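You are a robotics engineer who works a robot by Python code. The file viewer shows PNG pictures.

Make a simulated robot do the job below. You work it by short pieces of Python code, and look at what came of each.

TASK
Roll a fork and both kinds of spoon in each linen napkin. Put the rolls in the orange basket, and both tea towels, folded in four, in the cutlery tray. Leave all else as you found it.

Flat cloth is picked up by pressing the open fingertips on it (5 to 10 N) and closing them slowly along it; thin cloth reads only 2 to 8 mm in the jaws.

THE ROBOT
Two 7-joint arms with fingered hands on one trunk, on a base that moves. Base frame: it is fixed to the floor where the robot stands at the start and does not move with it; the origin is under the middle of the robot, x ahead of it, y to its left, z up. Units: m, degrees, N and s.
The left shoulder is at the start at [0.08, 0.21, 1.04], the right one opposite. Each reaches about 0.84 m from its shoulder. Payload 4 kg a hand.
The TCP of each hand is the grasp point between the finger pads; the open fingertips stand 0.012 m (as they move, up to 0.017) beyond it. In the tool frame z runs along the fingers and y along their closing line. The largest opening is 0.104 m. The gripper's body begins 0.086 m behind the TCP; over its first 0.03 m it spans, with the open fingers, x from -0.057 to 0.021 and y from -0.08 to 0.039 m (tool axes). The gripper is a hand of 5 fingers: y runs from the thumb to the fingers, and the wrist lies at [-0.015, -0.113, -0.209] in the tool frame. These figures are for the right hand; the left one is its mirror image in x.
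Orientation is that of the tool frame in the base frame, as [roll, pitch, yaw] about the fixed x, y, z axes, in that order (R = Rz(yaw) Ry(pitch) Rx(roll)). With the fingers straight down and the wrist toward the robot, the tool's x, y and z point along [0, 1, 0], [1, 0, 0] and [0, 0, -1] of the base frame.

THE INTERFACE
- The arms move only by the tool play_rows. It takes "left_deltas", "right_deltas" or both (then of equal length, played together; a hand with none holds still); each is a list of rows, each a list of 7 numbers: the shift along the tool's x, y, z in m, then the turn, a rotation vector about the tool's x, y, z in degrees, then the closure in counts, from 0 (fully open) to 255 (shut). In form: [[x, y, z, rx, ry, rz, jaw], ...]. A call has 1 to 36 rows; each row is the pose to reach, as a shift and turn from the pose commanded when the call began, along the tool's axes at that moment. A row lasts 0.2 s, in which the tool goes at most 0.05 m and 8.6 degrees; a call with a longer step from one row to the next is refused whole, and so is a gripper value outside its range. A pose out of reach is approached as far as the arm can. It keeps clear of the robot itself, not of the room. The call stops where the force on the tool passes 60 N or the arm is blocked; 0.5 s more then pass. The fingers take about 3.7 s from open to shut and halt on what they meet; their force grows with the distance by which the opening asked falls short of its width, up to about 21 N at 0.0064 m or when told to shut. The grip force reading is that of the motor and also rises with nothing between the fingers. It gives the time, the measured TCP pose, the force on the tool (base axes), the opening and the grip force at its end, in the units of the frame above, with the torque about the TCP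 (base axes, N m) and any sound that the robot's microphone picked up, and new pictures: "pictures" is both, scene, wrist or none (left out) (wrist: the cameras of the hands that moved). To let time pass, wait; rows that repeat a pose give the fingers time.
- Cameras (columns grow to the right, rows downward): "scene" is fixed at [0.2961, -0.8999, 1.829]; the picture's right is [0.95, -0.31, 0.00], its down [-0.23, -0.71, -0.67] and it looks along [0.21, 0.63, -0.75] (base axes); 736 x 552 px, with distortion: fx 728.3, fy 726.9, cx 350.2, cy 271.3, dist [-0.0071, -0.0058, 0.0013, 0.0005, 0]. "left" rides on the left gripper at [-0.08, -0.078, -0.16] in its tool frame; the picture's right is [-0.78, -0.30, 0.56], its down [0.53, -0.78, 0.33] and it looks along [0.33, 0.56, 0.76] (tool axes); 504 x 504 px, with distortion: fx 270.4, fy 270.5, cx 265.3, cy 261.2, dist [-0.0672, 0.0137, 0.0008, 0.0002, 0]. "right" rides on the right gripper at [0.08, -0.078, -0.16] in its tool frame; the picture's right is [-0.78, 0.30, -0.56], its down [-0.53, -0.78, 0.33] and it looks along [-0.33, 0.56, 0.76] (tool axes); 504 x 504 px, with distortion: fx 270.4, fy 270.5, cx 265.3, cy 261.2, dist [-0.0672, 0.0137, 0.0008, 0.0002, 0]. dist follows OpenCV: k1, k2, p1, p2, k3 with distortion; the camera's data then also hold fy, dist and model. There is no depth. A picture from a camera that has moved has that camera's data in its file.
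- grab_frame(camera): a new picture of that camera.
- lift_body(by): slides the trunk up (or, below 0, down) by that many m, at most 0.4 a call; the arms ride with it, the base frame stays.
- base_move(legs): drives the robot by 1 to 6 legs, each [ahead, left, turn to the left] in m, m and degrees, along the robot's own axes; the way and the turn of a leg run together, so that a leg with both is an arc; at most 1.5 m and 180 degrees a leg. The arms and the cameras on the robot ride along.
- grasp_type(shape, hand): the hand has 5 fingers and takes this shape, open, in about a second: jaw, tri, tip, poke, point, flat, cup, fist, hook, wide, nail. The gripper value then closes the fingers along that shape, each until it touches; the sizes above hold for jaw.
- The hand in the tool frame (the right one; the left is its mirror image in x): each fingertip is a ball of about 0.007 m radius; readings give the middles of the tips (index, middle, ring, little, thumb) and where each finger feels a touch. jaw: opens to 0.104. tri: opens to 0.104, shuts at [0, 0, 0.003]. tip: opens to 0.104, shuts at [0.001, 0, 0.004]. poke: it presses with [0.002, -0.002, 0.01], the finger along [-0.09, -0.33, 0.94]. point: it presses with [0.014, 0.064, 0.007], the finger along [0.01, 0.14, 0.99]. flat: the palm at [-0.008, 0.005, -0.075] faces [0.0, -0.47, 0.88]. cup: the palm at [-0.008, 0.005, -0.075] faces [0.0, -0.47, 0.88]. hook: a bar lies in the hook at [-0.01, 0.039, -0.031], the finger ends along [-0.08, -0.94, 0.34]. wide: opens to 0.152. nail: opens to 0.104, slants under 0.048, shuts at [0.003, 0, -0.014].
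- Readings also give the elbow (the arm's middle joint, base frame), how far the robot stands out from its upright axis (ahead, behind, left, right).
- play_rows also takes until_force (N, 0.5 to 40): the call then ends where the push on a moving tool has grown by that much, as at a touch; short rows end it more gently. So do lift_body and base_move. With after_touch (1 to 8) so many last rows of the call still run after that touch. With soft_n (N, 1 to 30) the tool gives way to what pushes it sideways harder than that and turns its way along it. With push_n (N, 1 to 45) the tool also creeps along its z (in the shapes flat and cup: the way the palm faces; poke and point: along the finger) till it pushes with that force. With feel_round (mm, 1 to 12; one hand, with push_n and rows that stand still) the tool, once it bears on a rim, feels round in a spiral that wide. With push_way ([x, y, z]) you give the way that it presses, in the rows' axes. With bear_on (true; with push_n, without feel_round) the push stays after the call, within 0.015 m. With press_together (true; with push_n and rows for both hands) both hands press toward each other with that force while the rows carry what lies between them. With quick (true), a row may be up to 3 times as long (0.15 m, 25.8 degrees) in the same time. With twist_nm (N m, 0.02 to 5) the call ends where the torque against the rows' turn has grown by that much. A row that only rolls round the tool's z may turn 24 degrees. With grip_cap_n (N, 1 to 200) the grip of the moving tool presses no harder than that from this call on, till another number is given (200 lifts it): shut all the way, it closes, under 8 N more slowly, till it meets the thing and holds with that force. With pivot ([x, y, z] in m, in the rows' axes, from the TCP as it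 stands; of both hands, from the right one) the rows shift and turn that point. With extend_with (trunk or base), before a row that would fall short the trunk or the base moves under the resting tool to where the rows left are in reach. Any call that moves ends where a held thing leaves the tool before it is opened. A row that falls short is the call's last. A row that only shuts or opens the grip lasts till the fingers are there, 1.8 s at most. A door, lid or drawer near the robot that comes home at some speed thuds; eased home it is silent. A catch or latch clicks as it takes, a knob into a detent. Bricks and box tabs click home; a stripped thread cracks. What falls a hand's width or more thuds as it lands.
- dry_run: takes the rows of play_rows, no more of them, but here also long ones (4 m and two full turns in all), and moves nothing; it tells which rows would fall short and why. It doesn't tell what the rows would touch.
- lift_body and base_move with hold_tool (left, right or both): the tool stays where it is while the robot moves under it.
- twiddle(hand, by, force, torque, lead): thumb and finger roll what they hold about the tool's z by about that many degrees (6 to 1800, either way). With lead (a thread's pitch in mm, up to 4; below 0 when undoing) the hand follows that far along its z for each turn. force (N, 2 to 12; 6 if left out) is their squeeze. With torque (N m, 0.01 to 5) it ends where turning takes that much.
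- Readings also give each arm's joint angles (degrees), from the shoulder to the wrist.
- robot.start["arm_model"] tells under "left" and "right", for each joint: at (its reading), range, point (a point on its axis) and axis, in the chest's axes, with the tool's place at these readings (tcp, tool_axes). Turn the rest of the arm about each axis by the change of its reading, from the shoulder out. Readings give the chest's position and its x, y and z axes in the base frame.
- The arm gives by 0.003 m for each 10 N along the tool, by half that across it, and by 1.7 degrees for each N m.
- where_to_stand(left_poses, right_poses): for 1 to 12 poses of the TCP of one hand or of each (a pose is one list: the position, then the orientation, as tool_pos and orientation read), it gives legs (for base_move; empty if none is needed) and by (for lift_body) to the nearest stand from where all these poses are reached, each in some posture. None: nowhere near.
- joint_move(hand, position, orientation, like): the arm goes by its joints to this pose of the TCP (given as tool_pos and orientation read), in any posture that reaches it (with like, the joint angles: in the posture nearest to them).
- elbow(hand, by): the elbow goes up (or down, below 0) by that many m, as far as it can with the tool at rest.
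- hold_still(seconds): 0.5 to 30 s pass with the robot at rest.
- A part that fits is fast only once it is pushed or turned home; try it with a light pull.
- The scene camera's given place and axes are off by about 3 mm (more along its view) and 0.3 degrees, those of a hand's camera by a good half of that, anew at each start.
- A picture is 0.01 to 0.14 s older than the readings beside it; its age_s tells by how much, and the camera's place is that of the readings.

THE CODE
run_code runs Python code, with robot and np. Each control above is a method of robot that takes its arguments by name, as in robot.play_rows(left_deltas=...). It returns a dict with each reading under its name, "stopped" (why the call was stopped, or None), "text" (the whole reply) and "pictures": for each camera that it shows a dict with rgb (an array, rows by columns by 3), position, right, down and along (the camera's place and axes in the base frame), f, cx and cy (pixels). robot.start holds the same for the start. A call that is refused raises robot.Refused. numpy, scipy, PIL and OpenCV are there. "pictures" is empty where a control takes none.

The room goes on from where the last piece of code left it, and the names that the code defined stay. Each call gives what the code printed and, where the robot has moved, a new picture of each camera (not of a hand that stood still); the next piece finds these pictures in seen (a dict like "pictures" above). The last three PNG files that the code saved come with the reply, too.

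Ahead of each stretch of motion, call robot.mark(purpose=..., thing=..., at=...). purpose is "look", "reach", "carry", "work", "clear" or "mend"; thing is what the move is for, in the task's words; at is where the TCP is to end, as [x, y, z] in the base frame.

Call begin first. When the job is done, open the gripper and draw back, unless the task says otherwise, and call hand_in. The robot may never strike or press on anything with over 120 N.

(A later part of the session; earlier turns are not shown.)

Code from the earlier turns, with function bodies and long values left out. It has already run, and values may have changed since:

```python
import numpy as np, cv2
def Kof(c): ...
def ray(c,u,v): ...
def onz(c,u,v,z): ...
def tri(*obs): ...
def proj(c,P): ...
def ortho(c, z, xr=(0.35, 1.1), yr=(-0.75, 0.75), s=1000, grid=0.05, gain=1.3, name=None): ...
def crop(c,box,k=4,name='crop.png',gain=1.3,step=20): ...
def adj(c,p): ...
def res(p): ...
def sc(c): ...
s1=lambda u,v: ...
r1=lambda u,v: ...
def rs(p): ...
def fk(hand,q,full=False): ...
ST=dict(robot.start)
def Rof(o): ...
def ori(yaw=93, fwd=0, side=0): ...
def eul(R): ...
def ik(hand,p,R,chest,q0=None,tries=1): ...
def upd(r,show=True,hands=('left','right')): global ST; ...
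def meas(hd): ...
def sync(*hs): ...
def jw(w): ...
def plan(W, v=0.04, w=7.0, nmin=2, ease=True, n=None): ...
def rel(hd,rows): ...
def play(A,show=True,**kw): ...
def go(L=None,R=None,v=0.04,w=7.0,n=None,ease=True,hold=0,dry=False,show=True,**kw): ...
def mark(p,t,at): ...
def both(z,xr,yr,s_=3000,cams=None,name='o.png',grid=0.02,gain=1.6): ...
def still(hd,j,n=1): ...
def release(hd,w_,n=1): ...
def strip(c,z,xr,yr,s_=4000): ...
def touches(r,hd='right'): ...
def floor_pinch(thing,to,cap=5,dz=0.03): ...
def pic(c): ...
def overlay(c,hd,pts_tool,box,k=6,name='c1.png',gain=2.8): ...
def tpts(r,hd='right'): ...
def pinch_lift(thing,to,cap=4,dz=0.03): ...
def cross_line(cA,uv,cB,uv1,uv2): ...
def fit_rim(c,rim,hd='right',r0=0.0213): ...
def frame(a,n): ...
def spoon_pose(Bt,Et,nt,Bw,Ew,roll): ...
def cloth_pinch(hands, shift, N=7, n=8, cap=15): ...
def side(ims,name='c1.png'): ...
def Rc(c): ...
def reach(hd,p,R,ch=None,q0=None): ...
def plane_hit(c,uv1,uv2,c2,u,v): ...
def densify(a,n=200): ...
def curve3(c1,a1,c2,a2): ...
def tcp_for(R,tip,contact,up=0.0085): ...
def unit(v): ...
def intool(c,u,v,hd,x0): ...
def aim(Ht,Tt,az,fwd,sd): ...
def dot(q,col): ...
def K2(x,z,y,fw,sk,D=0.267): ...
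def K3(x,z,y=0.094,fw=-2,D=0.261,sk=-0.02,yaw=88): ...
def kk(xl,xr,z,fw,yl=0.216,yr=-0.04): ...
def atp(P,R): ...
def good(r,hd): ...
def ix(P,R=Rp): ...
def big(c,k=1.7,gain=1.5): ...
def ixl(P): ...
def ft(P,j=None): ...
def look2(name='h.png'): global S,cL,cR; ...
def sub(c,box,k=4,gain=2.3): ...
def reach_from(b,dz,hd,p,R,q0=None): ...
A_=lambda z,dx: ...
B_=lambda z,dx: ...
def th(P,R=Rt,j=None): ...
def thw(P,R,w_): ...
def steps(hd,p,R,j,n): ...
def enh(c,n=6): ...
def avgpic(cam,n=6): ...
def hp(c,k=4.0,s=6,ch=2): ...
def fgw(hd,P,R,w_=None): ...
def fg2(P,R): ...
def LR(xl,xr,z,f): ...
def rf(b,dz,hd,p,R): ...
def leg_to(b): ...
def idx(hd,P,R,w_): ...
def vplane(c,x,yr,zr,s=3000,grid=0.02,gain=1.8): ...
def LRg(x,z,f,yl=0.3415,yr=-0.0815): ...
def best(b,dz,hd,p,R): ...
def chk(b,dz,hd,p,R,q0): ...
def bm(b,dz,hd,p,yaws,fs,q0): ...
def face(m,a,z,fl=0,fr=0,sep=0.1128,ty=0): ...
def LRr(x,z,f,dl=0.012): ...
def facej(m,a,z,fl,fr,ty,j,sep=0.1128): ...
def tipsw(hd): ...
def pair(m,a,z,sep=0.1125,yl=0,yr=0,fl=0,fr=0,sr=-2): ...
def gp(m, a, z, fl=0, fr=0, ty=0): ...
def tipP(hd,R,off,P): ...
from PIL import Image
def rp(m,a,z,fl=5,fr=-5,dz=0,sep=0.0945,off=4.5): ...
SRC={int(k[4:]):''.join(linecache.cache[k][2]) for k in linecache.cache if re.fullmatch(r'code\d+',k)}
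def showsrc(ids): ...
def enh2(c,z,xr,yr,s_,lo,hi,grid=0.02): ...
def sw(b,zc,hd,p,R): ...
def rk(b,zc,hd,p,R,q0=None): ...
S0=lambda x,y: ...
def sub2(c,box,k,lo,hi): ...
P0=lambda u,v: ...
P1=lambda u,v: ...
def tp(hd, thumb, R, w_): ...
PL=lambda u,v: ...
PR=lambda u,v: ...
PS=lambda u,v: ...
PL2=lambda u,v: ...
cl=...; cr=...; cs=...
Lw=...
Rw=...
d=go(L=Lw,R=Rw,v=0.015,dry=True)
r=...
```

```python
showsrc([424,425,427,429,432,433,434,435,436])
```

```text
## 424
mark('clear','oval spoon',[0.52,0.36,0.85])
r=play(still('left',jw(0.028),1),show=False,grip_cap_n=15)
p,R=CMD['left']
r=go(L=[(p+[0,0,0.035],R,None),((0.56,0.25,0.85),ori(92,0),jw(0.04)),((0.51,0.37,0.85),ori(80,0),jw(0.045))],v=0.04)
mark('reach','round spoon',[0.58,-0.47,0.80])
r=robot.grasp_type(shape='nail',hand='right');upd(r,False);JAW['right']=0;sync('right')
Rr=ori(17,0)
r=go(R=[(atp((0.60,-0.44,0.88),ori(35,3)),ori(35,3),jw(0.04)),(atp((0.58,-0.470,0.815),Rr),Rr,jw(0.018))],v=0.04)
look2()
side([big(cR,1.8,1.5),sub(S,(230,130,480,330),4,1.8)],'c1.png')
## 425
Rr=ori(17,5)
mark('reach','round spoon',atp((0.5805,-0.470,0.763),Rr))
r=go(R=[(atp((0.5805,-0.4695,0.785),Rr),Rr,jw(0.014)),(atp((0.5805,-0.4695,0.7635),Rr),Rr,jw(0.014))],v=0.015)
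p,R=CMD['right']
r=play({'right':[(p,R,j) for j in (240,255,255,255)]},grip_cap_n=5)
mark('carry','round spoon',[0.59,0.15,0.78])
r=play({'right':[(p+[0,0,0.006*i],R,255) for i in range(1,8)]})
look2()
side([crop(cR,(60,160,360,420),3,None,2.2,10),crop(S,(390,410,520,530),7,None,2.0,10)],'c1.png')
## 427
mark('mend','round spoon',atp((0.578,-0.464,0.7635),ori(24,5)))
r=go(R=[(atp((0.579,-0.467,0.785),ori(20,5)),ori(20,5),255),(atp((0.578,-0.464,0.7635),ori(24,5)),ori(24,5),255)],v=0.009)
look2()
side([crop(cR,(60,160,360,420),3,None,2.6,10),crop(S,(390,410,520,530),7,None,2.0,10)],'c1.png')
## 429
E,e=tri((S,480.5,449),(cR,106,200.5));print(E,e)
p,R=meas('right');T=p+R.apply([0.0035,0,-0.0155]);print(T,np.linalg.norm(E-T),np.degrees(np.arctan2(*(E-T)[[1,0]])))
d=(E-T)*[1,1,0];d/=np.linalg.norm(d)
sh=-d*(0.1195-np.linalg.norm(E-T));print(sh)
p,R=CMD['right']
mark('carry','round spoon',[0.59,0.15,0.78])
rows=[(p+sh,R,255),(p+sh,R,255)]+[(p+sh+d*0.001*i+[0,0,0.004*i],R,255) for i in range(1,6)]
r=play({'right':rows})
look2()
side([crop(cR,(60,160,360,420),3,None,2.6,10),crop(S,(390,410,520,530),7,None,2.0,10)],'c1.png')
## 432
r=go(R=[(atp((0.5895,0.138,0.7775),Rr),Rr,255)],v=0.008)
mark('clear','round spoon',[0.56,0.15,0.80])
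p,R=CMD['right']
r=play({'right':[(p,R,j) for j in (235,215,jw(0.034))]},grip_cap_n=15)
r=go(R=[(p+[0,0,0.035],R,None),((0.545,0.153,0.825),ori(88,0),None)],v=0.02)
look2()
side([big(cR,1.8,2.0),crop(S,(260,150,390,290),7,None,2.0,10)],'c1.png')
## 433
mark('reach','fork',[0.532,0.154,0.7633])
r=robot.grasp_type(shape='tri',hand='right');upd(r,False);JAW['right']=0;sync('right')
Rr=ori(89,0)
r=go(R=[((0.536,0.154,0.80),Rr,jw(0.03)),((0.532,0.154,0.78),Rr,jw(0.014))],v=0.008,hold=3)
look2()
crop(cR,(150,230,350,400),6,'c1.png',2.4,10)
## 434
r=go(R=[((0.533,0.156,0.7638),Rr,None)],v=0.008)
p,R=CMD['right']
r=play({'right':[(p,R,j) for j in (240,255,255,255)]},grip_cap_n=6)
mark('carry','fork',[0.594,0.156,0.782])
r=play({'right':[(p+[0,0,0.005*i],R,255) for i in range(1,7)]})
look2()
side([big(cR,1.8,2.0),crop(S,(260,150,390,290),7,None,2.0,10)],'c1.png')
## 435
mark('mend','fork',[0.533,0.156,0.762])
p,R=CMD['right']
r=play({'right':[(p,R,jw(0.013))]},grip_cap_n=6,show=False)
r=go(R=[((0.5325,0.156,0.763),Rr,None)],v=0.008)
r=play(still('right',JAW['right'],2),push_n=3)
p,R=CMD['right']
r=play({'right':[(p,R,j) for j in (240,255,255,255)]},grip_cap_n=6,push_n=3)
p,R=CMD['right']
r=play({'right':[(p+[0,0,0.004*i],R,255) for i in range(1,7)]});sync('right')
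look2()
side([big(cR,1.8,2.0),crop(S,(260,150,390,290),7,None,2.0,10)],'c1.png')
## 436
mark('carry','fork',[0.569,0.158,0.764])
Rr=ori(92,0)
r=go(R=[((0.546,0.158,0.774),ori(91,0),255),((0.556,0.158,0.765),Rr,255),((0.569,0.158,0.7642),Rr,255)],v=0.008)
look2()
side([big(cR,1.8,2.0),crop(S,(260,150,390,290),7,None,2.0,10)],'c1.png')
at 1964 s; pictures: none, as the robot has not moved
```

```python
showsrc([100,108,109,112,119,125,151,154,286,289,292,293,297])
```

```text
## 100
mark('work','grey napkin with cutlery',(0.617,0.06,0.763))
r=cloth_pinch(('left','right'),(0,0,0),N=6,n=11,cap=11)
## 108
sync('right')
mark('mend','oval spoon',(0.603,0.052,0.777))
r=go(R=[((0.603,0.052,0.777),ori(92,1,15),jw(0.006))],n=6,ease=False,grip_cap_n=5,show=False)
r=play(still('right',255,3),grip_cap_n=5)
S=pic('scene');cL=pic('left');cR=pic('right')
side([crop(cL,(280,220,480,350),4,None,gain=2.3),crop(cR,(130,240,380,390),4,None,gain=2.4)],'c1.png')
## 109
mark('mend','oval spoon',(0.617,-0.055,0.782))
r=go(R=[((0.610,0.002,0.780),None,255)],v=0.009,grip_cap_n=8,pictures='wrist')
S=pic('scene');cL=pic('left');cR=pic('right')
side([crop(cL,(230,200,504,400),3,None,gain=2.3),crop(cR,(60,200,380,400),3,None,gain=2.4)],'c1.png')
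## 112
sync()
mark('mend','grey napkin',(0.67,-0.06,0.782))
pl,pr=CMD['left'][0],CMD['right'][0]
r=go(L=[(pl+[0.05,0,0.003],None,255)],R=[(pr+[0.05,0.002,0.003],None,255)],v=0.012,grip_cap_n=12,show=False)
mark('mend','oval spoon',(0.672,-0.085,0.785))
r=go(R=[(CMD['right'][0]+[0.002,-0.02,0.0],None,255)],v=0.005,grip_cap_n=14,hold=1)
## 119
mark('mend','oval spoon',(0.749,0.054,0.762))
r=go(R=[((0.66,-0.09,0.825),ori(88,4,8),jw(0.012)),((0.742,0.046,0.822),ori(128,3,4),jw(0.026)),((0.749,0.054,0.792),ori(132,3,4),jw(0.026))],v=0.04,w=7)
S=pic('scene');cL=pic('left');cR=pic('right')
## 125
mark('mend','oval spoon',(0.692,0.144,0.823))
r=go(L=[((0.691,0.158,0.853),ori(96,3,-18),jw(0.028)),((0.692,0.144,0.823),ori(96,2,-16),jw(0.026))],v=0.02,show=False)
r=play(still('left',255,6),grip_cap_n=10)
## 151
mark('mend','oval spoon',(0.628,0.20,1.13))
r=go(L=[((0.628,0.20,1.13),None,255)],v=0.004,until_force=14)
cL=pic('left')
crop(cL,(230,250,504,440),4,'c1.png',gain=2.2)
## 154
mark('mend','oval spoon',(0.597,0.20,0.81))
r=go(R=[((0.612,-0.045,0.86),ori(92,4,30),255)],L=[((0.597,0.21,0.825),ori(98,1,-8),255)],v=0.022,grip_cap_n=21)
S=pic('scene');cL=pic('left');cR=pic('right')
## 286

mark('mend','oval spoon: reach for it',(0.56,0.075,0.84))
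pl,RL=CMD['left'];pr,RR=CMD['right']
r=play({'left':[(pl,RL,jw(0.03))],'right':[(pr,RR,jw(0.03))]},show=False)
r=go(L=[(pl+[-0.01,0.008,0.05],ori(90,13),jw(0.04)),((0.74,0.27,0.88),ori(60,6),jw(0.04)),((0.61,0.32,0.86),ori(15,1.5),jw(0.04))],
     R=[(pr+[-0.01,-0.008,0.05],ori(90,13),jw(0.045)),((0.70,0.0,0.87),ori(88,6),jw(0.07)),((0.56,0.06,0.83),ori(84,0),jw(0.1))],v=0.042,w=7.5)
r=robot.grasp_type(shape='nail',hand='right');upd(r,False);JAW['right']=0;sync('right')
S=pic('scene');cL=pic('left');cR=pic('right')
## 289

mark('mend','oval spoon: grasp at the neck',(0.562,0.0805,0.745))
Rg=ori(83.3,0,0)
r=go(R=[((0.5622,0.0805,0.772),Rg,jw(0.016))],n=14,hold=2)
cR=pic('right');cL=pic('left')
p,R_=meas('right');tips=p+R_.apply(np.array(r['right_fingertips']))
side([crop(cR,(170,230,330,390),6,None,1.8,step=10),crop(cL,(280,85,380,235),6,None,1.8,step=10)],'c1.png')
## 292

mark('mend','oval spoon: carry onto the grey napkin',(0.66,0.08,0.79))
p,R_=CMD['right']
r=play({'right':[(p+[0,0,0.005*i],R_,255) for i in range(1,3)]})
S=pic('scene');cR=pic('right');cL=pic('left')
side([crop(S,(295,165,365,285),7,None,2.2,step=10),crop(cR,(140,130,310,350),4,None,2,step=10),crop(cL,(270,65,370,215),5,None,1.8,step=10)],'c1.png')
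## 293

mark('mend','oval spoon: grip closer to the bowl',(0.562,0.076,0.747))
r=go(R=[((0.5626,0.0808,0.7465),Rg,255)],n=6,show=False)
r=play(still('right',jw(0.014),1))
S=pic('scene');cR=pic('right');cL=pic('left')
side([crop(S,(295,185,365,285),7,None,2.2,step=10),crop(cR,(190,240,330,380),5,None,2.4,step=10),crop(cL,(280,85,380,235),5,None,1.8,step=10)],'c1.png')
## 297

mark('mend','oval spoon: lay it on the others in the grey napkin',(0.674,0.063,0.765))
R1=ori(77,0,-12);R2=ori(86,0,-12)
r=go(R=[(atp((0.585,0.064,0.80),Rt),Rt,255),(atp((0.635,0.066,0.805),R1),R1,255),(atp((0.675,0.068,0.797),R2),R2,255),(atp((0.675,0.068,0.785),R2),R2,255)],v=0.013,w=3)
S=pic('scene');cR=pic('right');cL=pic('left')
side([crop(S,(345,185,415,285),7,None,2.2,step=10),crop(cR,(100,150,330,380),3,None,2.4,step=10),crop(cL,(205,105,305,255),5,None,1.8,step=10)],'c1.png')
at 1964 s; pictures: none, as the robot has not moved
```

```python
showsrc([233,236,237,238,240,241,243,249,250,251,252,254,255,257,258,260,261,262,263])
```

```text
## 233

r=go(R=[((0.536,0.092,0.7642),None,255)],n=2,show=False)
mark('clear','fork',(0.536,0.09,0.80))
release('right',0.016)
mark('reach','oval spoon',(0.572,-0.308,0.773))
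r=go(R=[((0.536,0.088,0.80),ori(84),jw(0.02)),((0.555,-0.12,0.835),ori(50),jw(0.022)),((0.572,-0.305,0.815),ori(20),jw(0.022))],v=0.04,w=7.5)
S=pic('scene');cR=pic('right')
for k in ks:
    n=int(k[4:]);src=''.join(linecache.cache[k][2])
    if 31<=n<=100 and 'oval' in src and ('255' in src):
        print('----',k);print(src[:1100])
## 236

mark('reach','oval spoon',(0.5745,-0.3125,0.7725))
r=go(R=[((0.574,-0.3135,0.79),ori(22,-11,-3),jw(0.019)),((0.5748,-0.3128,0.7727),ori(22,-14,-4),jw(0.018))],v=0.013,w=6,show=False)
r=play(still('right',255,2),grip_cap_n=5);print(r['right_fingertips'])
if not r['stopped'] and touches(r)>=3:
    mark('carry','oval spoon',(0.535,0.08,0.776))
    r=go(R=[(CMD['right'][0]+[0.003,0.001,0.028],None,255)],v=0.009);print(r['right_fingertips'])
S=pic('scene');cR=pic('right')
side([crop(S,(345,330,465,440),7,None,1.4,10),crop(cR,(80,190,360,400),3,None,1.7,20)],'a.png')
## 237

mark('mend','oval spoon',(0.5735,-0.3128,0.774))
r=go(R=[((0.5745,-0.3125,0.7725),ori(22,-10,-4),jw(0.012)),((0.5738,-0.3125,0.7745),ori(22,-5,-4),jw(0.018))],n=5,hold=1)
time.sleep(0.6)
S=pic('scene');cR=pic('right')
side([crop(S,(345,340,465,440),7,None,1.4,10),crop(cR,(90,200,330,380),4,None,1.7,10)],'a.png')
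## 238

for uv in [(230,301),(250,311.5),(257,315),(268,321)]:print(onz(cR,*uv,0.7695).round(4))
q=onz(cR,257,315,0.7695)
r=go(R=[((q[0]-0.0005,q[1]-0.0004,0.7732),ori(21.5,0,-3),jw(0.014))],n=2,show=False);print(r['right_tool_pos'])
r=play(still('right',255,6),grip_cap_n=6);print(r['right_fingertips'])
if not r['stopped'] and touches(r)>=3:
    mark('carry','oval spoon',(0.535,0.08,0.776))
    r=go(R=[(CMD['right'][0]+[0.003,0.001,0.028],None,255)],v=0.007,ease=False);print(r['right_fingertips'])
S=pic('scene');cR=pic('right')
side([crop(S,(345,330,465,440),7,None,1.4,10),crop(cR,(80,190,360,400),3,None,1.7,20)],'a.png')
## 240

mark('mend','oval spoon',(0.571,-0.311,0.7755))
r=go(R=[((0.5708,-0.3112,0.7738),None,jw(0.012)),((0.5708,-0.3112,0.7757),ori(22,0,-2),jw(0.016))],n=5,hold=1)
time.sleep(0.6)
S=pic('scene');cR=pic('right')
side([crop(S,(345,340,465,440),7,None,1.4,10),crop(cR,(90,200,330,380),4,None,1.7,10)],'a.png')
## 241

r=play(still('right',255,3),grip_cap_n=5);print(r['right_fingertips'])
if not r['stopped'] and touches(r)>=3:
    mark('carry','oval spoon',(0.535,0.08,0.776))
    r=go(R=[(CMD['right'][0]+[0.006,0.002,0.028],None,255)],v=0.007,ease=False);print(r['right_fingertips'])
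S=pic('scene');cR=pic('right')
side([crop(S,(345,330,465,440),7,None,1.4,10),crop(cR,(80,190,360,400),3,None,1.7,20)],'a.png')
## 243

mark('mend','oval spoon',(0.531,-0.325,0.7675))
r=go(R=[((0.545,-0.319,0.797),ori(23,2,0),jw(0.045)),((0.5315,-0.3252,0.782),ori(23.5,3,0),jw(0.05)),((0.531,-0.3255,0.7682),ori(23.5,4,0),jw(0.05))],v=0.013,until_force=7)
S=pic('scene');cR=pic('right')
side([crop(S,(335,360,445,450),7,None,1.4,10),crop(cR,(180,240,330,380),6,None,1.8,10)],'a.png')
## 249

mark('carry','oval spoon',(0.55,0.02,0.785))
r=go(R=[((0.543,-0.341,0.79),None,255),((0.552,-0.33,0.826),None,255)],v=0.009,grip_cap_n=14);print(r['right_fingertips'])
S=pic('scene');cR=pic('right')
side([crop(S,(335,310,475,430),6,None,1.4,10),crop(cR,(0,180,330,380),3,None,1.8,20)],'a.png')
## 250

p,R_=meas('right')
E,e=tri((S,451.5,347),(cR,30,214));Et=R_.inv().apply(E-p);print(E,e,Et)
Bt=np.array([0.001,-0.0155,0.012]);print(np.linalg.norm(Et-Bt),proj(cR,p+R_.apply(Bt)))
pp,RR=spoon_pose(Bt,Et,[0,-0.66,-0.75],[0.540,0.028,0.7725],[0.550,0.185,0.762],16)
Rm=Slerp([0,1],Rot.concatenate([CMD['right'][1],RR]))
mark('carry','oval spoon',pp)
r=go(R=[((0.555,-0.26,0.832),Rm(0.2),255),((0.556,-0.10,0.825),Rm(0.7),255),(pp+[0,-0.008,0.025],RR,255),(pp+[0,0,0.006],RR,255)],v=0.03,w=6)
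S=pic('scene');cR=pic('right')
## 251

r=go(R=[(pp+[0,0.003,-0.001],RR,255)],n=3,until_force=6)
mark('clear','oval spoon',(0.565,0.02,0.81))
r=go(R=[(CMD['right'][0]+[0.002,0,0.002],None,jw(0.014))],n=3,ease=False,show=False)
p=CMD['right'][0]
mark('reach','round spoon',(0.778,-0.128,0.765))
r=go(R=[(p+[0.004,0,0.03],None,jw(0.018)),((0.68,-0.05,0.835),ori(85,-5,-6),jw(0.024)),((0.772,-0.12,0.825),ori(85,5,-12),jw(0.026))],v=0.035)
S=pic('scene');cR=pic('right');cL=pic('left')
crop(S,(260,190,360,310),7,'a.png',1.7,10)
## 252

mark('reach','round spoon',(0.804,-0.124,0.766))
Rg=ori(91,5,-11)
r=go(R=[((0.800,-0.121,0.795),Rg,jw(0.026)),((0.8062,-0.124,0.777),Rg,jw(0.026))],v=0.02,show=False)
r=go(R=[((0.8055,-0.124,0.771),Rg,None),((0.8035,-0.124,0.7665),Rg,None)],v=0.005,until_force=5)
cR=pic('right');I1=crop(cR,(180,240,330,380),6,None,1.8,10)
if not r['stopped'] or 1:
    p=CMD['right'][0]
    r=go(R=[(p+[-0.0065,0,0.0003],None,jw(0.013))],n=4,ease=False);print(r['right_fingertips'])
cR=pic('right')
side([I1,crop(cR,(180,240,330,380),6,None,1.8,10)],'a.png')
## 254

mark('mend','round spoon',(0.799,-0.129,0.762))
sync('right');p=CMD['right'][0]
r=go(R=[(p+[0,-0.001,0.003],ori(91,3,-8),jw(0.04)),((0.7995,-0.1285,0.766),ori(91,0,-5),jw(0.052))],n=6,show=False)
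r=play(still('right',JAW['right'],5),push_n=3);print(r['right_fingertips'])
cR=pic('right');I1=crop(cR,(180,240,330,380),6,None,1.8,10)
r=play(still('right',255,4),push_n=3,grip_cap_n=11);print(r['right_fingertips'])
cR=pic('right')
side([I1,crop(cR,(180,240,330,380),6,None,1.8,10)],'a.png')
## 255

sync('right');p=CMD['right'][0]
mark('mend','round spoon',(0.801,-0.106,0.767))
r=go(R=[(p+[0.001,0.008,-0.0012],ori(91,0,-7),255),(p+[0.002,0.022,-0.0015],ori(91,0,-7),255)],v=0.006)
S=pic('scene');cR=pic('right')
## 257

p=CMD['right'][0]
mark('carry','round spoon',(0.55,0.03,0.78))
r=go(R=[(p+[0,0,0.02],None,255)],v=0.004,ease=False);print(r['right_fingertips']);sync('right')
S=pic('scene');cR=pic('right')
side([crop(S,(410,210,520,320),7,None,1.6,10),crop(cR,(20,150,330,380),3,None,1.8,20)],'a.png')
## 258

mark('mend','round spoon',(0.792,-0.005,0.766))
r=go(R=[((0.796,-0.1085,0.771),None,jw(0.04))],n=5,show=False)
r=go(R=[((0.795,-0.09,0.79),ori(91,0,0),jw(0.036)),((0.792,-0.01,0.79),ori(91,0,2),jw(0.026))],v=0.025)
S=pic('scene');cR=pic('right');cL=pic('left')
## 260

mark('mend','round spoon',(0.80,-0.065,0.80))
r=go(R=[((0.7935,0.003,0.7637),None,jw(0.018))],n=4,ease=False,show=False)
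r=go(R=[((0.794,-0.005,0.785),ori(90,0,3),jw(0.02)),((0.80,-0.062,0.805),ori(96,0,0),jw(0.02))],v=0.025,show=False)
r=upd(robot.grasp_type(shape='nail',hand='right'),hands=('right',));JAW['right']=0;sync('right')
S=pic('scene');cR=pic('right')
## 261

mark('mend','round spoon',(0.805,-0.074,0.747))
r=go(R=[((0.8045,-0.072,0.785),ori(97),jw(0.03)),((0.8052,-0.074,0.7505),ori(97),jw(0.015))],v=0.012,hold=1);print(r['right_fingertips'])
r=play(still('right',JAW['right'],8),push_n=3);print(r['right_fingertips'])
cR=pic('right')
crop(cR,(180,240,360,400),6,'a.png',1.8,10)
## 262

r=play(still('right',255,4),push_n=3,grip_cap_n=5);print(r['right_fingertips'])
if not r['stopped']:
    mark('carry','round spoon',(0.55,0.06,0.77))
    p=CMD['right'][0]
    r=go(R=[(p+[0,0,0.034],None,255)],v=0.008);print(r['right_fingertips']);sync('right')
S=pic('scene');cR=pic('right')
side([crop(S,(410,200,520,320),7,None,1.6,10),crop(cR,(60,150,370,400),3,None,1.8,20)],'a.png')
## 263

mark('carry','round spoon',(0.553,0.068,0.775))
r=go(R=[((0.77,-0.05,0.787),ori(95),255),((0.65,0.03,0.79),ori(90),255),((0.575,0.066,0.79),ori(87),255)],v=0.02)
S=pic('scene');cR=pic('right')
at 1964 s; pictures: none, as the robot has not moved
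```

```python
import inspect, time
def findsrc(name):
    out=None
    for k in sorted(SRC.keys()):
        s=SRC[k]
        if f'def {name}(' in s:
            out=(k,s)
    if out is None: return None
    k,s=out
    lines=s.split('\n'); i=[n for n,l in enumerate(lines) if l.startswith(f'def {name}(')]
    if not i: return f'# {name} in {k} (not top-level)'
    i=i[-1]; j=i+1
    while j<len(lines) and (lines[j].startswith(' ') or lines[j]==''): j+=1
    return f'# cell {k}\n'+'\n'.join(lines[i:j])
for nm in ['ori','jw','go','play','steps','still','release','sync','meas','mark','cloth_pinch','good','atp','tp']:
    print(findsrc(nm))
```

```text
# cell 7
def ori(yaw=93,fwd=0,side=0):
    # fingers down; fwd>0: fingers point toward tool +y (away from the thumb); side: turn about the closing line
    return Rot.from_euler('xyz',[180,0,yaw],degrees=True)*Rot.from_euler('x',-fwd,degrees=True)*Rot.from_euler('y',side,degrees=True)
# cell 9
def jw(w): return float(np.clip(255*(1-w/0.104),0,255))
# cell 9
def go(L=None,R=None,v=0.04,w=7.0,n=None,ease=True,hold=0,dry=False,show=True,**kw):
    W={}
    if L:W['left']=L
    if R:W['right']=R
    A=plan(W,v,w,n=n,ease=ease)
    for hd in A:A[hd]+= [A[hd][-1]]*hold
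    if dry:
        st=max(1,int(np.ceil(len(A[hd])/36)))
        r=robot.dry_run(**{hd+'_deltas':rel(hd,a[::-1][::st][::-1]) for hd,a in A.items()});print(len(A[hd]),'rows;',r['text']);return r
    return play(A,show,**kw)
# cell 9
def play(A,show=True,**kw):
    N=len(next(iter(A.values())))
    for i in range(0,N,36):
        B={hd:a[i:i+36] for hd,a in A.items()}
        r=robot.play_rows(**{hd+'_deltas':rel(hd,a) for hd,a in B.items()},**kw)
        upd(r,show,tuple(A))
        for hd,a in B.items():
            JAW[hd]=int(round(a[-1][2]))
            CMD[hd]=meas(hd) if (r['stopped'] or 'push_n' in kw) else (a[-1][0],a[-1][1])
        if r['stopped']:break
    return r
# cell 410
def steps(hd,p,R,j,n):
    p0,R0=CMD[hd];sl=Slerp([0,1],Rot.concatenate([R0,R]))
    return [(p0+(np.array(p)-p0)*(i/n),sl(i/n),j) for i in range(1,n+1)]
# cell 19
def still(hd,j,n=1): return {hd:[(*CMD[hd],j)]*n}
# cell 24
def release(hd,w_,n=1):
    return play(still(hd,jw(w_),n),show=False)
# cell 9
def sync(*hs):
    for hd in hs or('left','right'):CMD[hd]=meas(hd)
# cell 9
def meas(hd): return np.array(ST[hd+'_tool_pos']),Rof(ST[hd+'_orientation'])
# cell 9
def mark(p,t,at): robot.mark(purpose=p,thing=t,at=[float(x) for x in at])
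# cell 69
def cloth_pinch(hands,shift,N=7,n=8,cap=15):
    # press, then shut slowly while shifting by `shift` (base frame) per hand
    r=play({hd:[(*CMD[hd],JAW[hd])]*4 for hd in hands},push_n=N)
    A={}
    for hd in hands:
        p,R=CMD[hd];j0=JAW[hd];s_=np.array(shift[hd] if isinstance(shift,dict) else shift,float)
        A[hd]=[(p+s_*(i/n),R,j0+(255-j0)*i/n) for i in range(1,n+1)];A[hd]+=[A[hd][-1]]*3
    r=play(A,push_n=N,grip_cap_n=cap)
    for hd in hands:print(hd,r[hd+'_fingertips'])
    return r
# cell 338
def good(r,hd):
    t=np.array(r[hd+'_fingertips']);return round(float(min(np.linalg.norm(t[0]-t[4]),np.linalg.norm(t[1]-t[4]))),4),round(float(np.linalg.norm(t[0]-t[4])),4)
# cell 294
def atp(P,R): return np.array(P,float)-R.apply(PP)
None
at 1964 s; pictures: none, as the robot has not moved
```

```python
for nm in ['tipsw','touches','floor_pinch','thw','fgw','fg2','leg_to','rk','avgpic','big','sub','sub2','enh2','both','view3','tri','onz','proj','upd']:
    print(findsrc(nm))
```

```text
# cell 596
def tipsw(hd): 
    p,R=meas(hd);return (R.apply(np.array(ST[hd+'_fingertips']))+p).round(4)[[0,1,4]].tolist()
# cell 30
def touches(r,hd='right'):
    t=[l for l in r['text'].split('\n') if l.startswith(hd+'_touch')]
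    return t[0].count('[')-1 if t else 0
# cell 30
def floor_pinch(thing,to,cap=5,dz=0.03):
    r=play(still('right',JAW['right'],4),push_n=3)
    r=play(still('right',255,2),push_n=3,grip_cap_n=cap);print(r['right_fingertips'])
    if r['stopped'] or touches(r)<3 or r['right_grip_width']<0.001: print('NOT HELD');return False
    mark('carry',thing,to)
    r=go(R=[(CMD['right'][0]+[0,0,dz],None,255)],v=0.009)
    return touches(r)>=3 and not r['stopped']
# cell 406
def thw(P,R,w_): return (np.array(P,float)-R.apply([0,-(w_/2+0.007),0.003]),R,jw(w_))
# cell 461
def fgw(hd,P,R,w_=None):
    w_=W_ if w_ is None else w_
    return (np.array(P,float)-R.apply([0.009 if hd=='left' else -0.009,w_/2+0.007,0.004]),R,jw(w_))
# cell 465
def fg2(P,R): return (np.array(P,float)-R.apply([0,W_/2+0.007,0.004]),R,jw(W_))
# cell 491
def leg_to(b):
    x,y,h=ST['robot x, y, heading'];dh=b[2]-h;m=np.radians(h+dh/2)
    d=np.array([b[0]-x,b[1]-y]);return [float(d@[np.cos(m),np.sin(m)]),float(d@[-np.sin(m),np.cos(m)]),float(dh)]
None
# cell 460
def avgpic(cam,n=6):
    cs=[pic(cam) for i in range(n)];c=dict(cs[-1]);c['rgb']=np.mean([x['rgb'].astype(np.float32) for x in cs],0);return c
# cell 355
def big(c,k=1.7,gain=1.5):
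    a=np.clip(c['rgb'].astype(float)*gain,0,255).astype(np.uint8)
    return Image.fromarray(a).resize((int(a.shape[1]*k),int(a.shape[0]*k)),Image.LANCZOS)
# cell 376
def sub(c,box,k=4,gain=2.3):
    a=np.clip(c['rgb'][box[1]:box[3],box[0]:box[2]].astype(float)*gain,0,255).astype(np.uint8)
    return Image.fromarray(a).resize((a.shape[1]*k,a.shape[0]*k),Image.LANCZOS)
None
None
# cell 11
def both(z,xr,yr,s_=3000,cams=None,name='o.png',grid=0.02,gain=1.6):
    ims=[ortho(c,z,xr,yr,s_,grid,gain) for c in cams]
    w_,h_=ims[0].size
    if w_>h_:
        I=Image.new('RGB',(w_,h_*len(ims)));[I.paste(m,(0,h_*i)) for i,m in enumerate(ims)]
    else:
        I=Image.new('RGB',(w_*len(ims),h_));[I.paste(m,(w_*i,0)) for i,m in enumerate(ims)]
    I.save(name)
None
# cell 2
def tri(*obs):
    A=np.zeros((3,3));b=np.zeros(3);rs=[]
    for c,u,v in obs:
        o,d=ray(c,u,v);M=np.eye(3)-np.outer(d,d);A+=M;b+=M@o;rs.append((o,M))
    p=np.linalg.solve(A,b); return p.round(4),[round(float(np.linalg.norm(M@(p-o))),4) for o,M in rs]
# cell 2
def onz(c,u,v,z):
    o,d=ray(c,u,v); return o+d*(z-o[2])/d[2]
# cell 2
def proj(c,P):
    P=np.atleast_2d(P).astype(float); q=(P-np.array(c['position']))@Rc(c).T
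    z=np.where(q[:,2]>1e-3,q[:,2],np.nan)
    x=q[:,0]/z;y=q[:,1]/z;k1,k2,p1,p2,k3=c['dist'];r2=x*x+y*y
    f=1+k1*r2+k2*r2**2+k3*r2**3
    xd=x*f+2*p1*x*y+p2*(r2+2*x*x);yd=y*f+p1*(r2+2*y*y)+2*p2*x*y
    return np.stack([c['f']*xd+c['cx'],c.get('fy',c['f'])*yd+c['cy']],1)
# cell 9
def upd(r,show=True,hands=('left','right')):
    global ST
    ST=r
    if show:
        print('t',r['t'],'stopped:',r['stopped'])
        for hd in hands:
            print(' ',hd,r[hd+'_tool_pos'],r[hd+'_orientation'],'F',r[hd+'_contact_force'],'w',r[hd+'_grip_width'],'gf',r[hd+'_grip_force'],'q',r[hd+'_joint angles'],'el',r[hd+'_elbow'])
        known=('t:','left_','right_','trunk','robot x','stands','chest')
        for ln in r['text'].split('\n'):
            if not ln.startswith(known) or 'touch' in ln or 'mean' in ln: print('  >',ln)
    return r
at 1964 s; pictures: none, as the robot has not moved
```

```python
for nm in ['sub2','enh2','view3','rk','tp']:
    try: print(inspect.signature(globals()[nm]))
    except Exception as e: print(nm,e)
cs=avgpic('scene',4);cl=avgpic('left',6);cr=avgpic('right',6)
big(cs,1.6,1.2).save('a.png');big(cl,1.8,1.6).save('b.png');big(cr,1.8,1.6).save('c.png')
print(ST['text'][:1500])
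```

```text
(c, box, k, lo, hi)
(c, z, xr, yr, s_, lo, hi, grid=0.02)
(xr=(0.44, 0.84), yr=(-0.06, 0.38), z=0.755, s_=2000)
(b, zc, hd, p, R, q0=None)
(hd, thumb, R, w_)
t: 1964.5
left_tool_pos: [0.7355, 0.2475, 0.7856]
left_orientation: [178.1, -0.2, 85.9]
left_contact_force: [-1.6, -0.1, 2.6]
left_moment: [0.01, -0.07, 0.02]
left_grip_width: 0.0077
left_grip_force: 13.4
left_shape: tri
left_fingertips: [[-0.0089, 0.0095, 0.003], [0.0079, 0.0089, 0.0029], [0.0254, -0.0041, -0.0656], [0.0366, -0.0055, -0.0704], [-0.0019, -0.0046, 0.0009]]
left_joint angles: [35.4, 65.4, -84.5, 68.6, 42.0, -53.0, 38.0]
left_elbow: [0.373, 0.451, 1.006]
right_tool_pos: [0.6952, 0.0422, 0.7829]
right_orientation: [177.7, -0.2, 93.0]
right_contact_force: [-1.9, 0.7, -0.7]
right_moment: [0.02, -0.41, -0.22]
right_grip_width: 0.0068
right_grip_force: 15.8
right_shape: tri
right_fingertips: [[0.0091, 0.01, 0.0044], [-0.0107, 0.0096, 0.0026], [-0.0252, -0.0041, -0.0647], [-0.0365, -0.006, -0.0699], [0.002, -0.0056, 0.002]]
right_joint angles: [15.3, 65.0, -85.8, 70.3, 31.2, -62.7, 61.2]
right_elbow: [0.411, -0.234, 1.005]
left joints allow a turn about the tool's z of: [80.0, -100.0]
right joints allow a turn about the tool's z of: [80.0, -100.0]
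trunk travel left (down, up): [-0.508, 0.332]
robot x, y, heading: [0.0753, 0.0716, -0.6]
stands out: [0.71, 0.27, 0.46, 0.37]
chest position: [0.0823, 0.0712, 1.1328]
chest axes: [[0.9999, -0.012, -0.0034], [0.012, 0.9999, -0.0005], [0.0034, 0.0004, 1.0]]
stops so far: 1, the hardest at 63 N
at 1964 s; pictures: a.png, b.png, c.png
```

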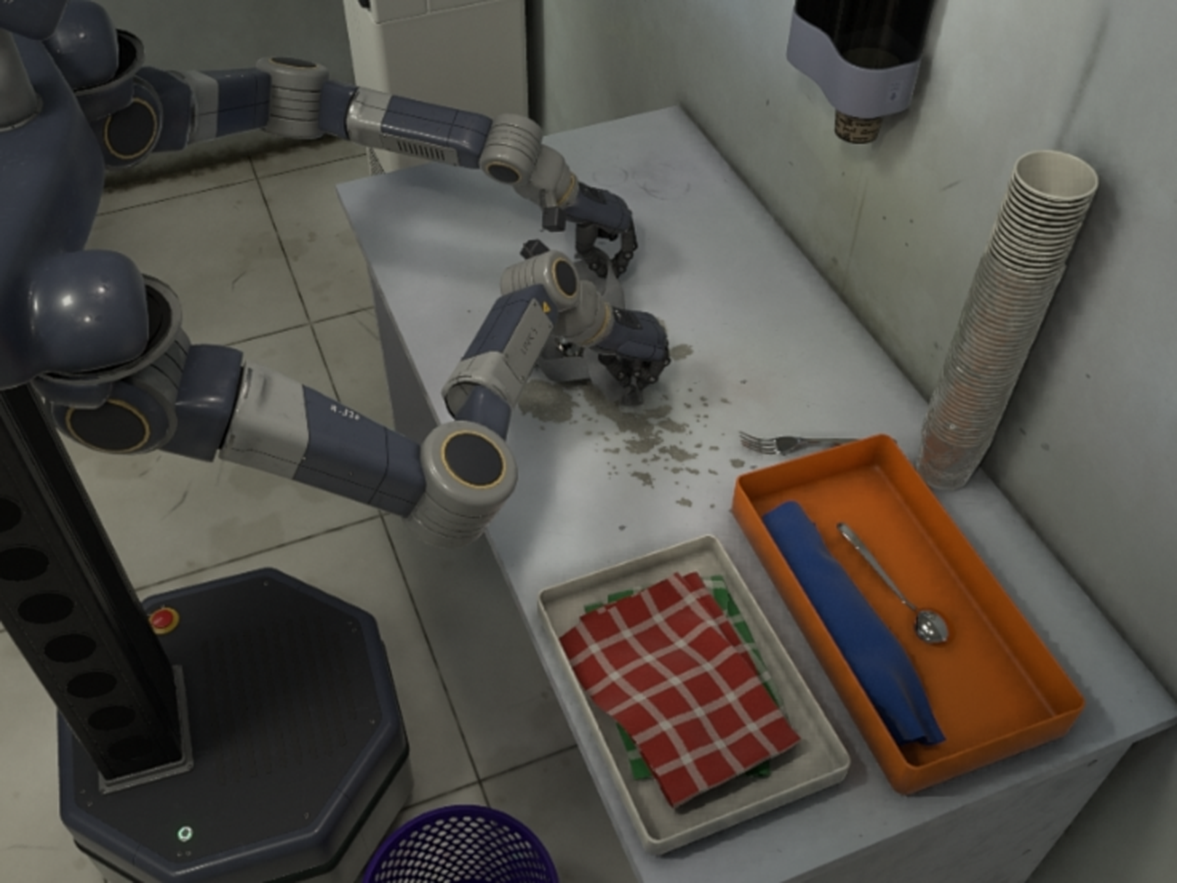

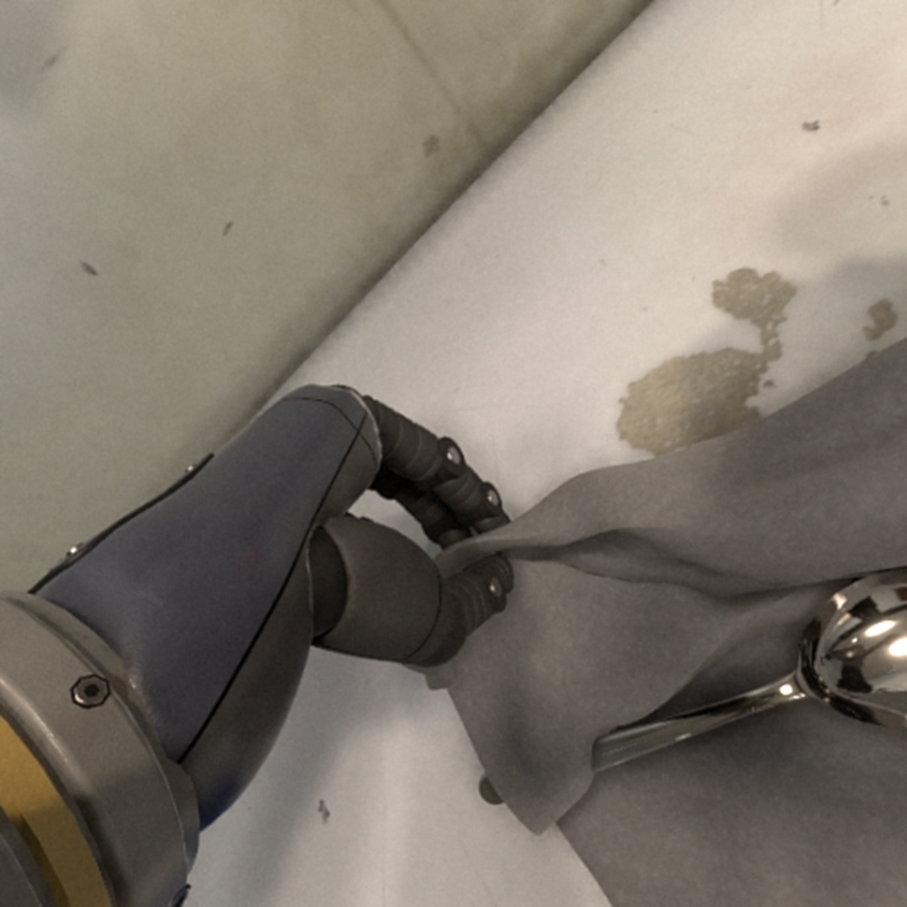

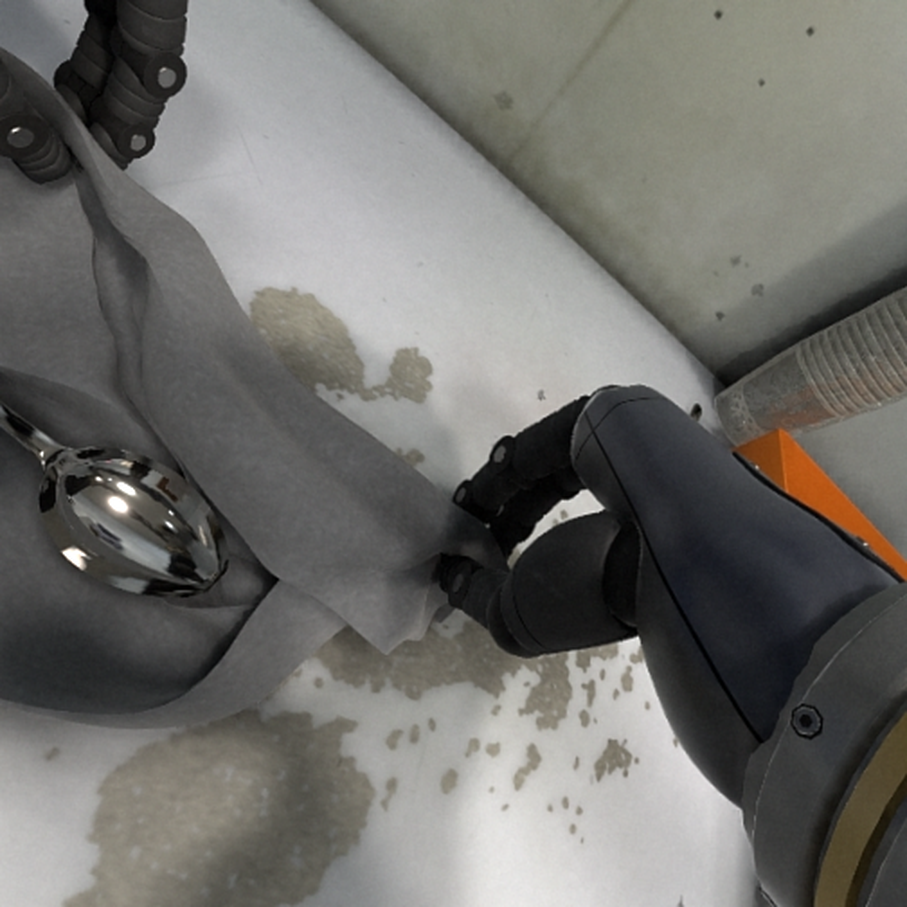

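```python
showsrc([638,639,640,641,642,643])
sub2(cl,(220,280,504,504),4,20,150).save('a.png')
```

```text
## 638
W=[rp((0.603,-0.395),4,0.885,9,dz=0.002),rp((0.607,-0.428),4.5,0.83,10,dz=0.0)]
_=go(L=[w[0] for w in W],R=[w[1] for w in W],v=0.02,dry=True)
mark('carry','red tea towel',[0.654,-0.42,0.83])
r=go(L=[w[0] for w in W],R=[w[1] for w in W],v=0.014,w=5,hold=1)
## 639
W=[rp((0.612,-0.458),5,0.794,13,-5,dz=-0.001)]
r=go(L=[w[0] for w in W],R=[w[1] for w in W],v=0.02,dry=True)
if 'every row is in reach' in r['text']:
    mark('carry','red tea towel',[0.659,-0.45,0.794])
    r=go(L=[w[0] for w in W],R=[w[1] for w in W],v=0.012,w=5,hold=1)
    print(good(r,'left'),good(r,'right'));print(tipsw('left'),tipsw('right'))
    a=sub(cl,(224,224,504,504),3,2.0);b=sub(cr,(120,130,400,410),3,2.3)
## 640
pL,RL=CMD['left'];pR,RR=CMD['right']
L=[(pL+[0,0,0.04],RL,jw(0.042)),(pL+[0.005,0.05,0.10],ori(3,10,-5),jw(0.042))]
R=[(pR+[0,0,0.04],RR,jw(0.042)),(pR+[-0.02,0.03,0.10],ori(178,-5,-5),jw(0.042))]
r=go(L=L,R=R,v=0.015,dry=True)
if 'every row is in reach' in r['text']:
    mark('clear','red tea towel',(pL+[0.005,0.05,0.10]))
    r=play({'left':[(pL,RL,jw(0.02)),(pL,RL,jw(0.042))],'right':[(pR,RR,jw(0.02)),(pR,RR,jw(0.042))]},show=False)
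    r=go(L=L,R=R,v=0.015,w=5,hold=1)
## 641
import time;print(time.strftime('%H:%M:%S',time.gmtime()))
L=[([0.68,-0.28,0.94],ori(0,8,-3),jw(0.06)),([0.72,-0.10,0.96],ori(-5,5,0),jw(0.09))]
R=[([0.53,-0.36,0.94],ori(160,-3,-3),jw(0.06)),([0.50,-0.15,0.96],ori(120,0,0),jw(0.09))]
r=go(L=L,R=R,v=0.035,dry=True)
if 'every row is in reach' in r['text']:
    mark('clear','red tea towel',[0.72,-0.10,0.96])
    r=go(L=L,R=R,v=0.035,w=7,hold=0)
## 642
import linecache
ks=[k for k in linecache.cache if not k.startswith('/')]
## 643
import re
SRC={int(k[4:]):''.join(linecache.cache[k][2]) for k in linecache.cache if re.fullmatch(r'code\d+',k)}
out=[]
for i in sorted(SRC):
    m=re.findall(r"mark\('(\w+)','([^']+)'",SRC[i])
    if m: out.append(f"{i}:"+','.join(sorted(set(a[:2]+'/'+b[:14] for a,b in m))))
at 1964 s; pictures: a.png
```

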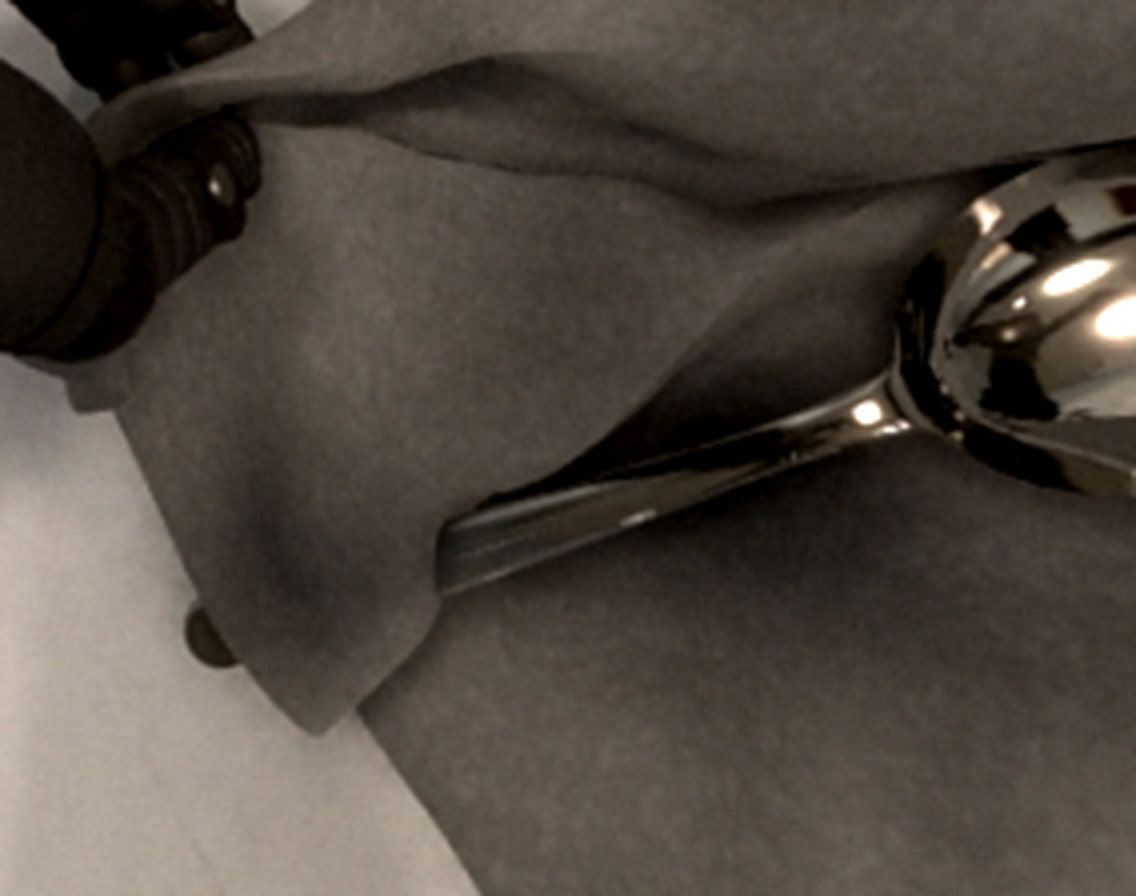

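```python
import linecache,re
SRC={int(k[4:]):''.join(linecache.cache[k][2]) for k in linecache.cache if re.fullmatch(r'code\d+',k)}
ks=sorted(SRC);print(ks[-3:],len(ks))
showsrc(ks[-16:-5])
```

```text
[691, 692, 693] 694
## 678
Lw=[(np.array([0.893,-0.304,0.980]),ori(78,34),None)]
Rw=[(np.array([0.908,-0.496,0.888]),ori(86,22),None)]
d=go(L=Lw,R=Rw,v=0.007,dry=True)
if 'every row is in reach' in d['text']:
    mark('mend','grey linen napkin: ease the cutlery out',Rw[-1][0])
    r=go(L=Lw,R=Rw,v=0.006,w=1.5,hold=3)
    print(good(r,'left'),good(r,'right'),r.get('sound'))
## 679
Lw=[(np.array([0.885,-0.285,1.012]),ori(78,32),None)]
Rw=[(np.array([0.897,-0.488,0.955]),ori(86,26),None)]
d=go(L=Lw,R=Rw,v=0.007,dry=True)
if 'every row is in reach' in d['text']:
    mark('mend','grey linen napkin: ease the cutlery out',Rw[-1][0])
    r=go(L=Lw,R=Rw,v=0.007,w=1.5,hold=3)
    print(good(r,'left'),good(r,'right'),r.get('sound'))
## 680
mark('mend','grey linen napkin with fork and oval spoon',[0.885,-0.28,1.07])
r=go(L=[(np.array([0.878,-0.270,1.052]),ori(78,31),None)],R=[(np.array([0.889,-0.478,1.012]),ori(86,28),None)],v=0.007,w=1.5,hold=4)
## 681
mark('mend','grey linen napkin with fork and oval spoon',[0.835,-0.10,1.005])
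Rw=[(np.array([0.853,-0.452,1.014]),ori(86,27),None),(np.array([0.846,-0.39,1.006]),ori(86,25),None),(np.array([0.846,-0.31,0.968]),ori(86,23),None)]
Lw=[(w[0]+[-0.008,0.208,0.040],ori(79,f),None) for w,f in zip(Rw,(29,26,24))]
d=go(L=Lw,R=Rw,v=0.01,dry=True)
if 'every row is in reach' in d['text']:
    r=go(L=Lw,R=Rw,v=0.008,w=1.5,hold=2)
    print(good(r,'left'),good(r,'right'),r.get('sound'))
    a=big(cl,1.7,1.8);b=big(cr,1.7,2.2)
## 682
Rw=[(np.array([0.842,-0.19,0.942]),ori(87,18),None),(np.array([0.835,-0.08,0.930]),ori(88,14),None),(np.array([0.822,0.025,0.925]),ori(90,11),None)]
Lw=[(w[0]+[-0.008,0.208,0.036],ori(y_,f),None) for w,f,y_ in zip(Rw,(18,13,9),(81,83,85))]
d=go(L=Lw,R=Rw,v=0.012,dry=True)
if 'every row is in reach' in d['text']:
    mark('mend','grey linen napkin with fork and oval spoon',Lw[1][0])
    r=go(L=Lw[:2],R=Rw[:2],v=0.009,w=1.5,hold=1)
    print(good(r,'left'),good(r,'right'),r.get('sound'))
    a=big(cl,1.7,1.8);b=big(cr,1.7,2.2)
## 683
mark('mend','grey linen napkin with oval spoon',[0.58,0.25,1.03])
r=robot.base_move(legs=[leg_to((0.085,0.07,0))]);upd(r,False);sync();print(r['stopped'],r['robot x, y, heading'])
if not r['stopped']:
    r=robot.lift_body(by=0.063);upd(r,True);sync();print(r['chest position'])
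    print(good(r,'left'),good(r,'right'))
    a=big(cl,1.7,1.8);b=big(cr,1.7,2.2)
## 684
Lw=[(np.array([0.545,0.250,0.955]),ori(92,4),None),(np.array([0.58,0.250,0.895]),ori(90,3),None),(np.array([0.66,0.250,0.82]),ori(88,2),None),(np.array([0.735,0.248,0.785]),ori(86,2),None)]
Rw=[(np.array([0.555,0.042,0.92]),ori(96,4),None),(np.array([0.58,0.041,0.87]),ori(95,3),None),(np.array([0.64,0.041,0.81]),ori(94,2),None),(np.array([0.695,0.042,0.782]),ori(93,2),None)]
d=go(L=Lw,R=Rw,v=0.015,dry=True)
if 'every row is in reach' in d['text']:
    mark('mend','grey linen napkin with oval spoon',Lw[-1][0])
    r=go(L=Lw,R=Rw,v=0.013,w=3,hold=1)
    print(good(r,'left'),good(r,'right'),r.get('sound'))
    def view3(xr=(0.44,0.84),yr=(-0.06,0.38),z=0.755,s_=2000):
        global cl,cr,cs
        a=big(cl,1.7,1.7);b=big(cr,1.7,2.0)
    view3()
## 685
showsrc([424,425,427,429,432,433,434,435,436])
## 686
showsrc([100,108,109,112,119,125,151,154,286,289,292,293,297])
## 687
showsrc([233,236,237,238,240,241,243,249,250,251,252,254,255,257,258,260,261,262,263])
## 688
import inspect, time
for f in [ori,jw,go,play,steps,still,release,sync,meas,mark,cloth_pinch,good,atp,tp]:
    try:
        print(f.__name__, inspect.signature(f))
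    except Exception as e:
        print(f, e)
at 1964 s; pictures: none, as the robot has not moved
```

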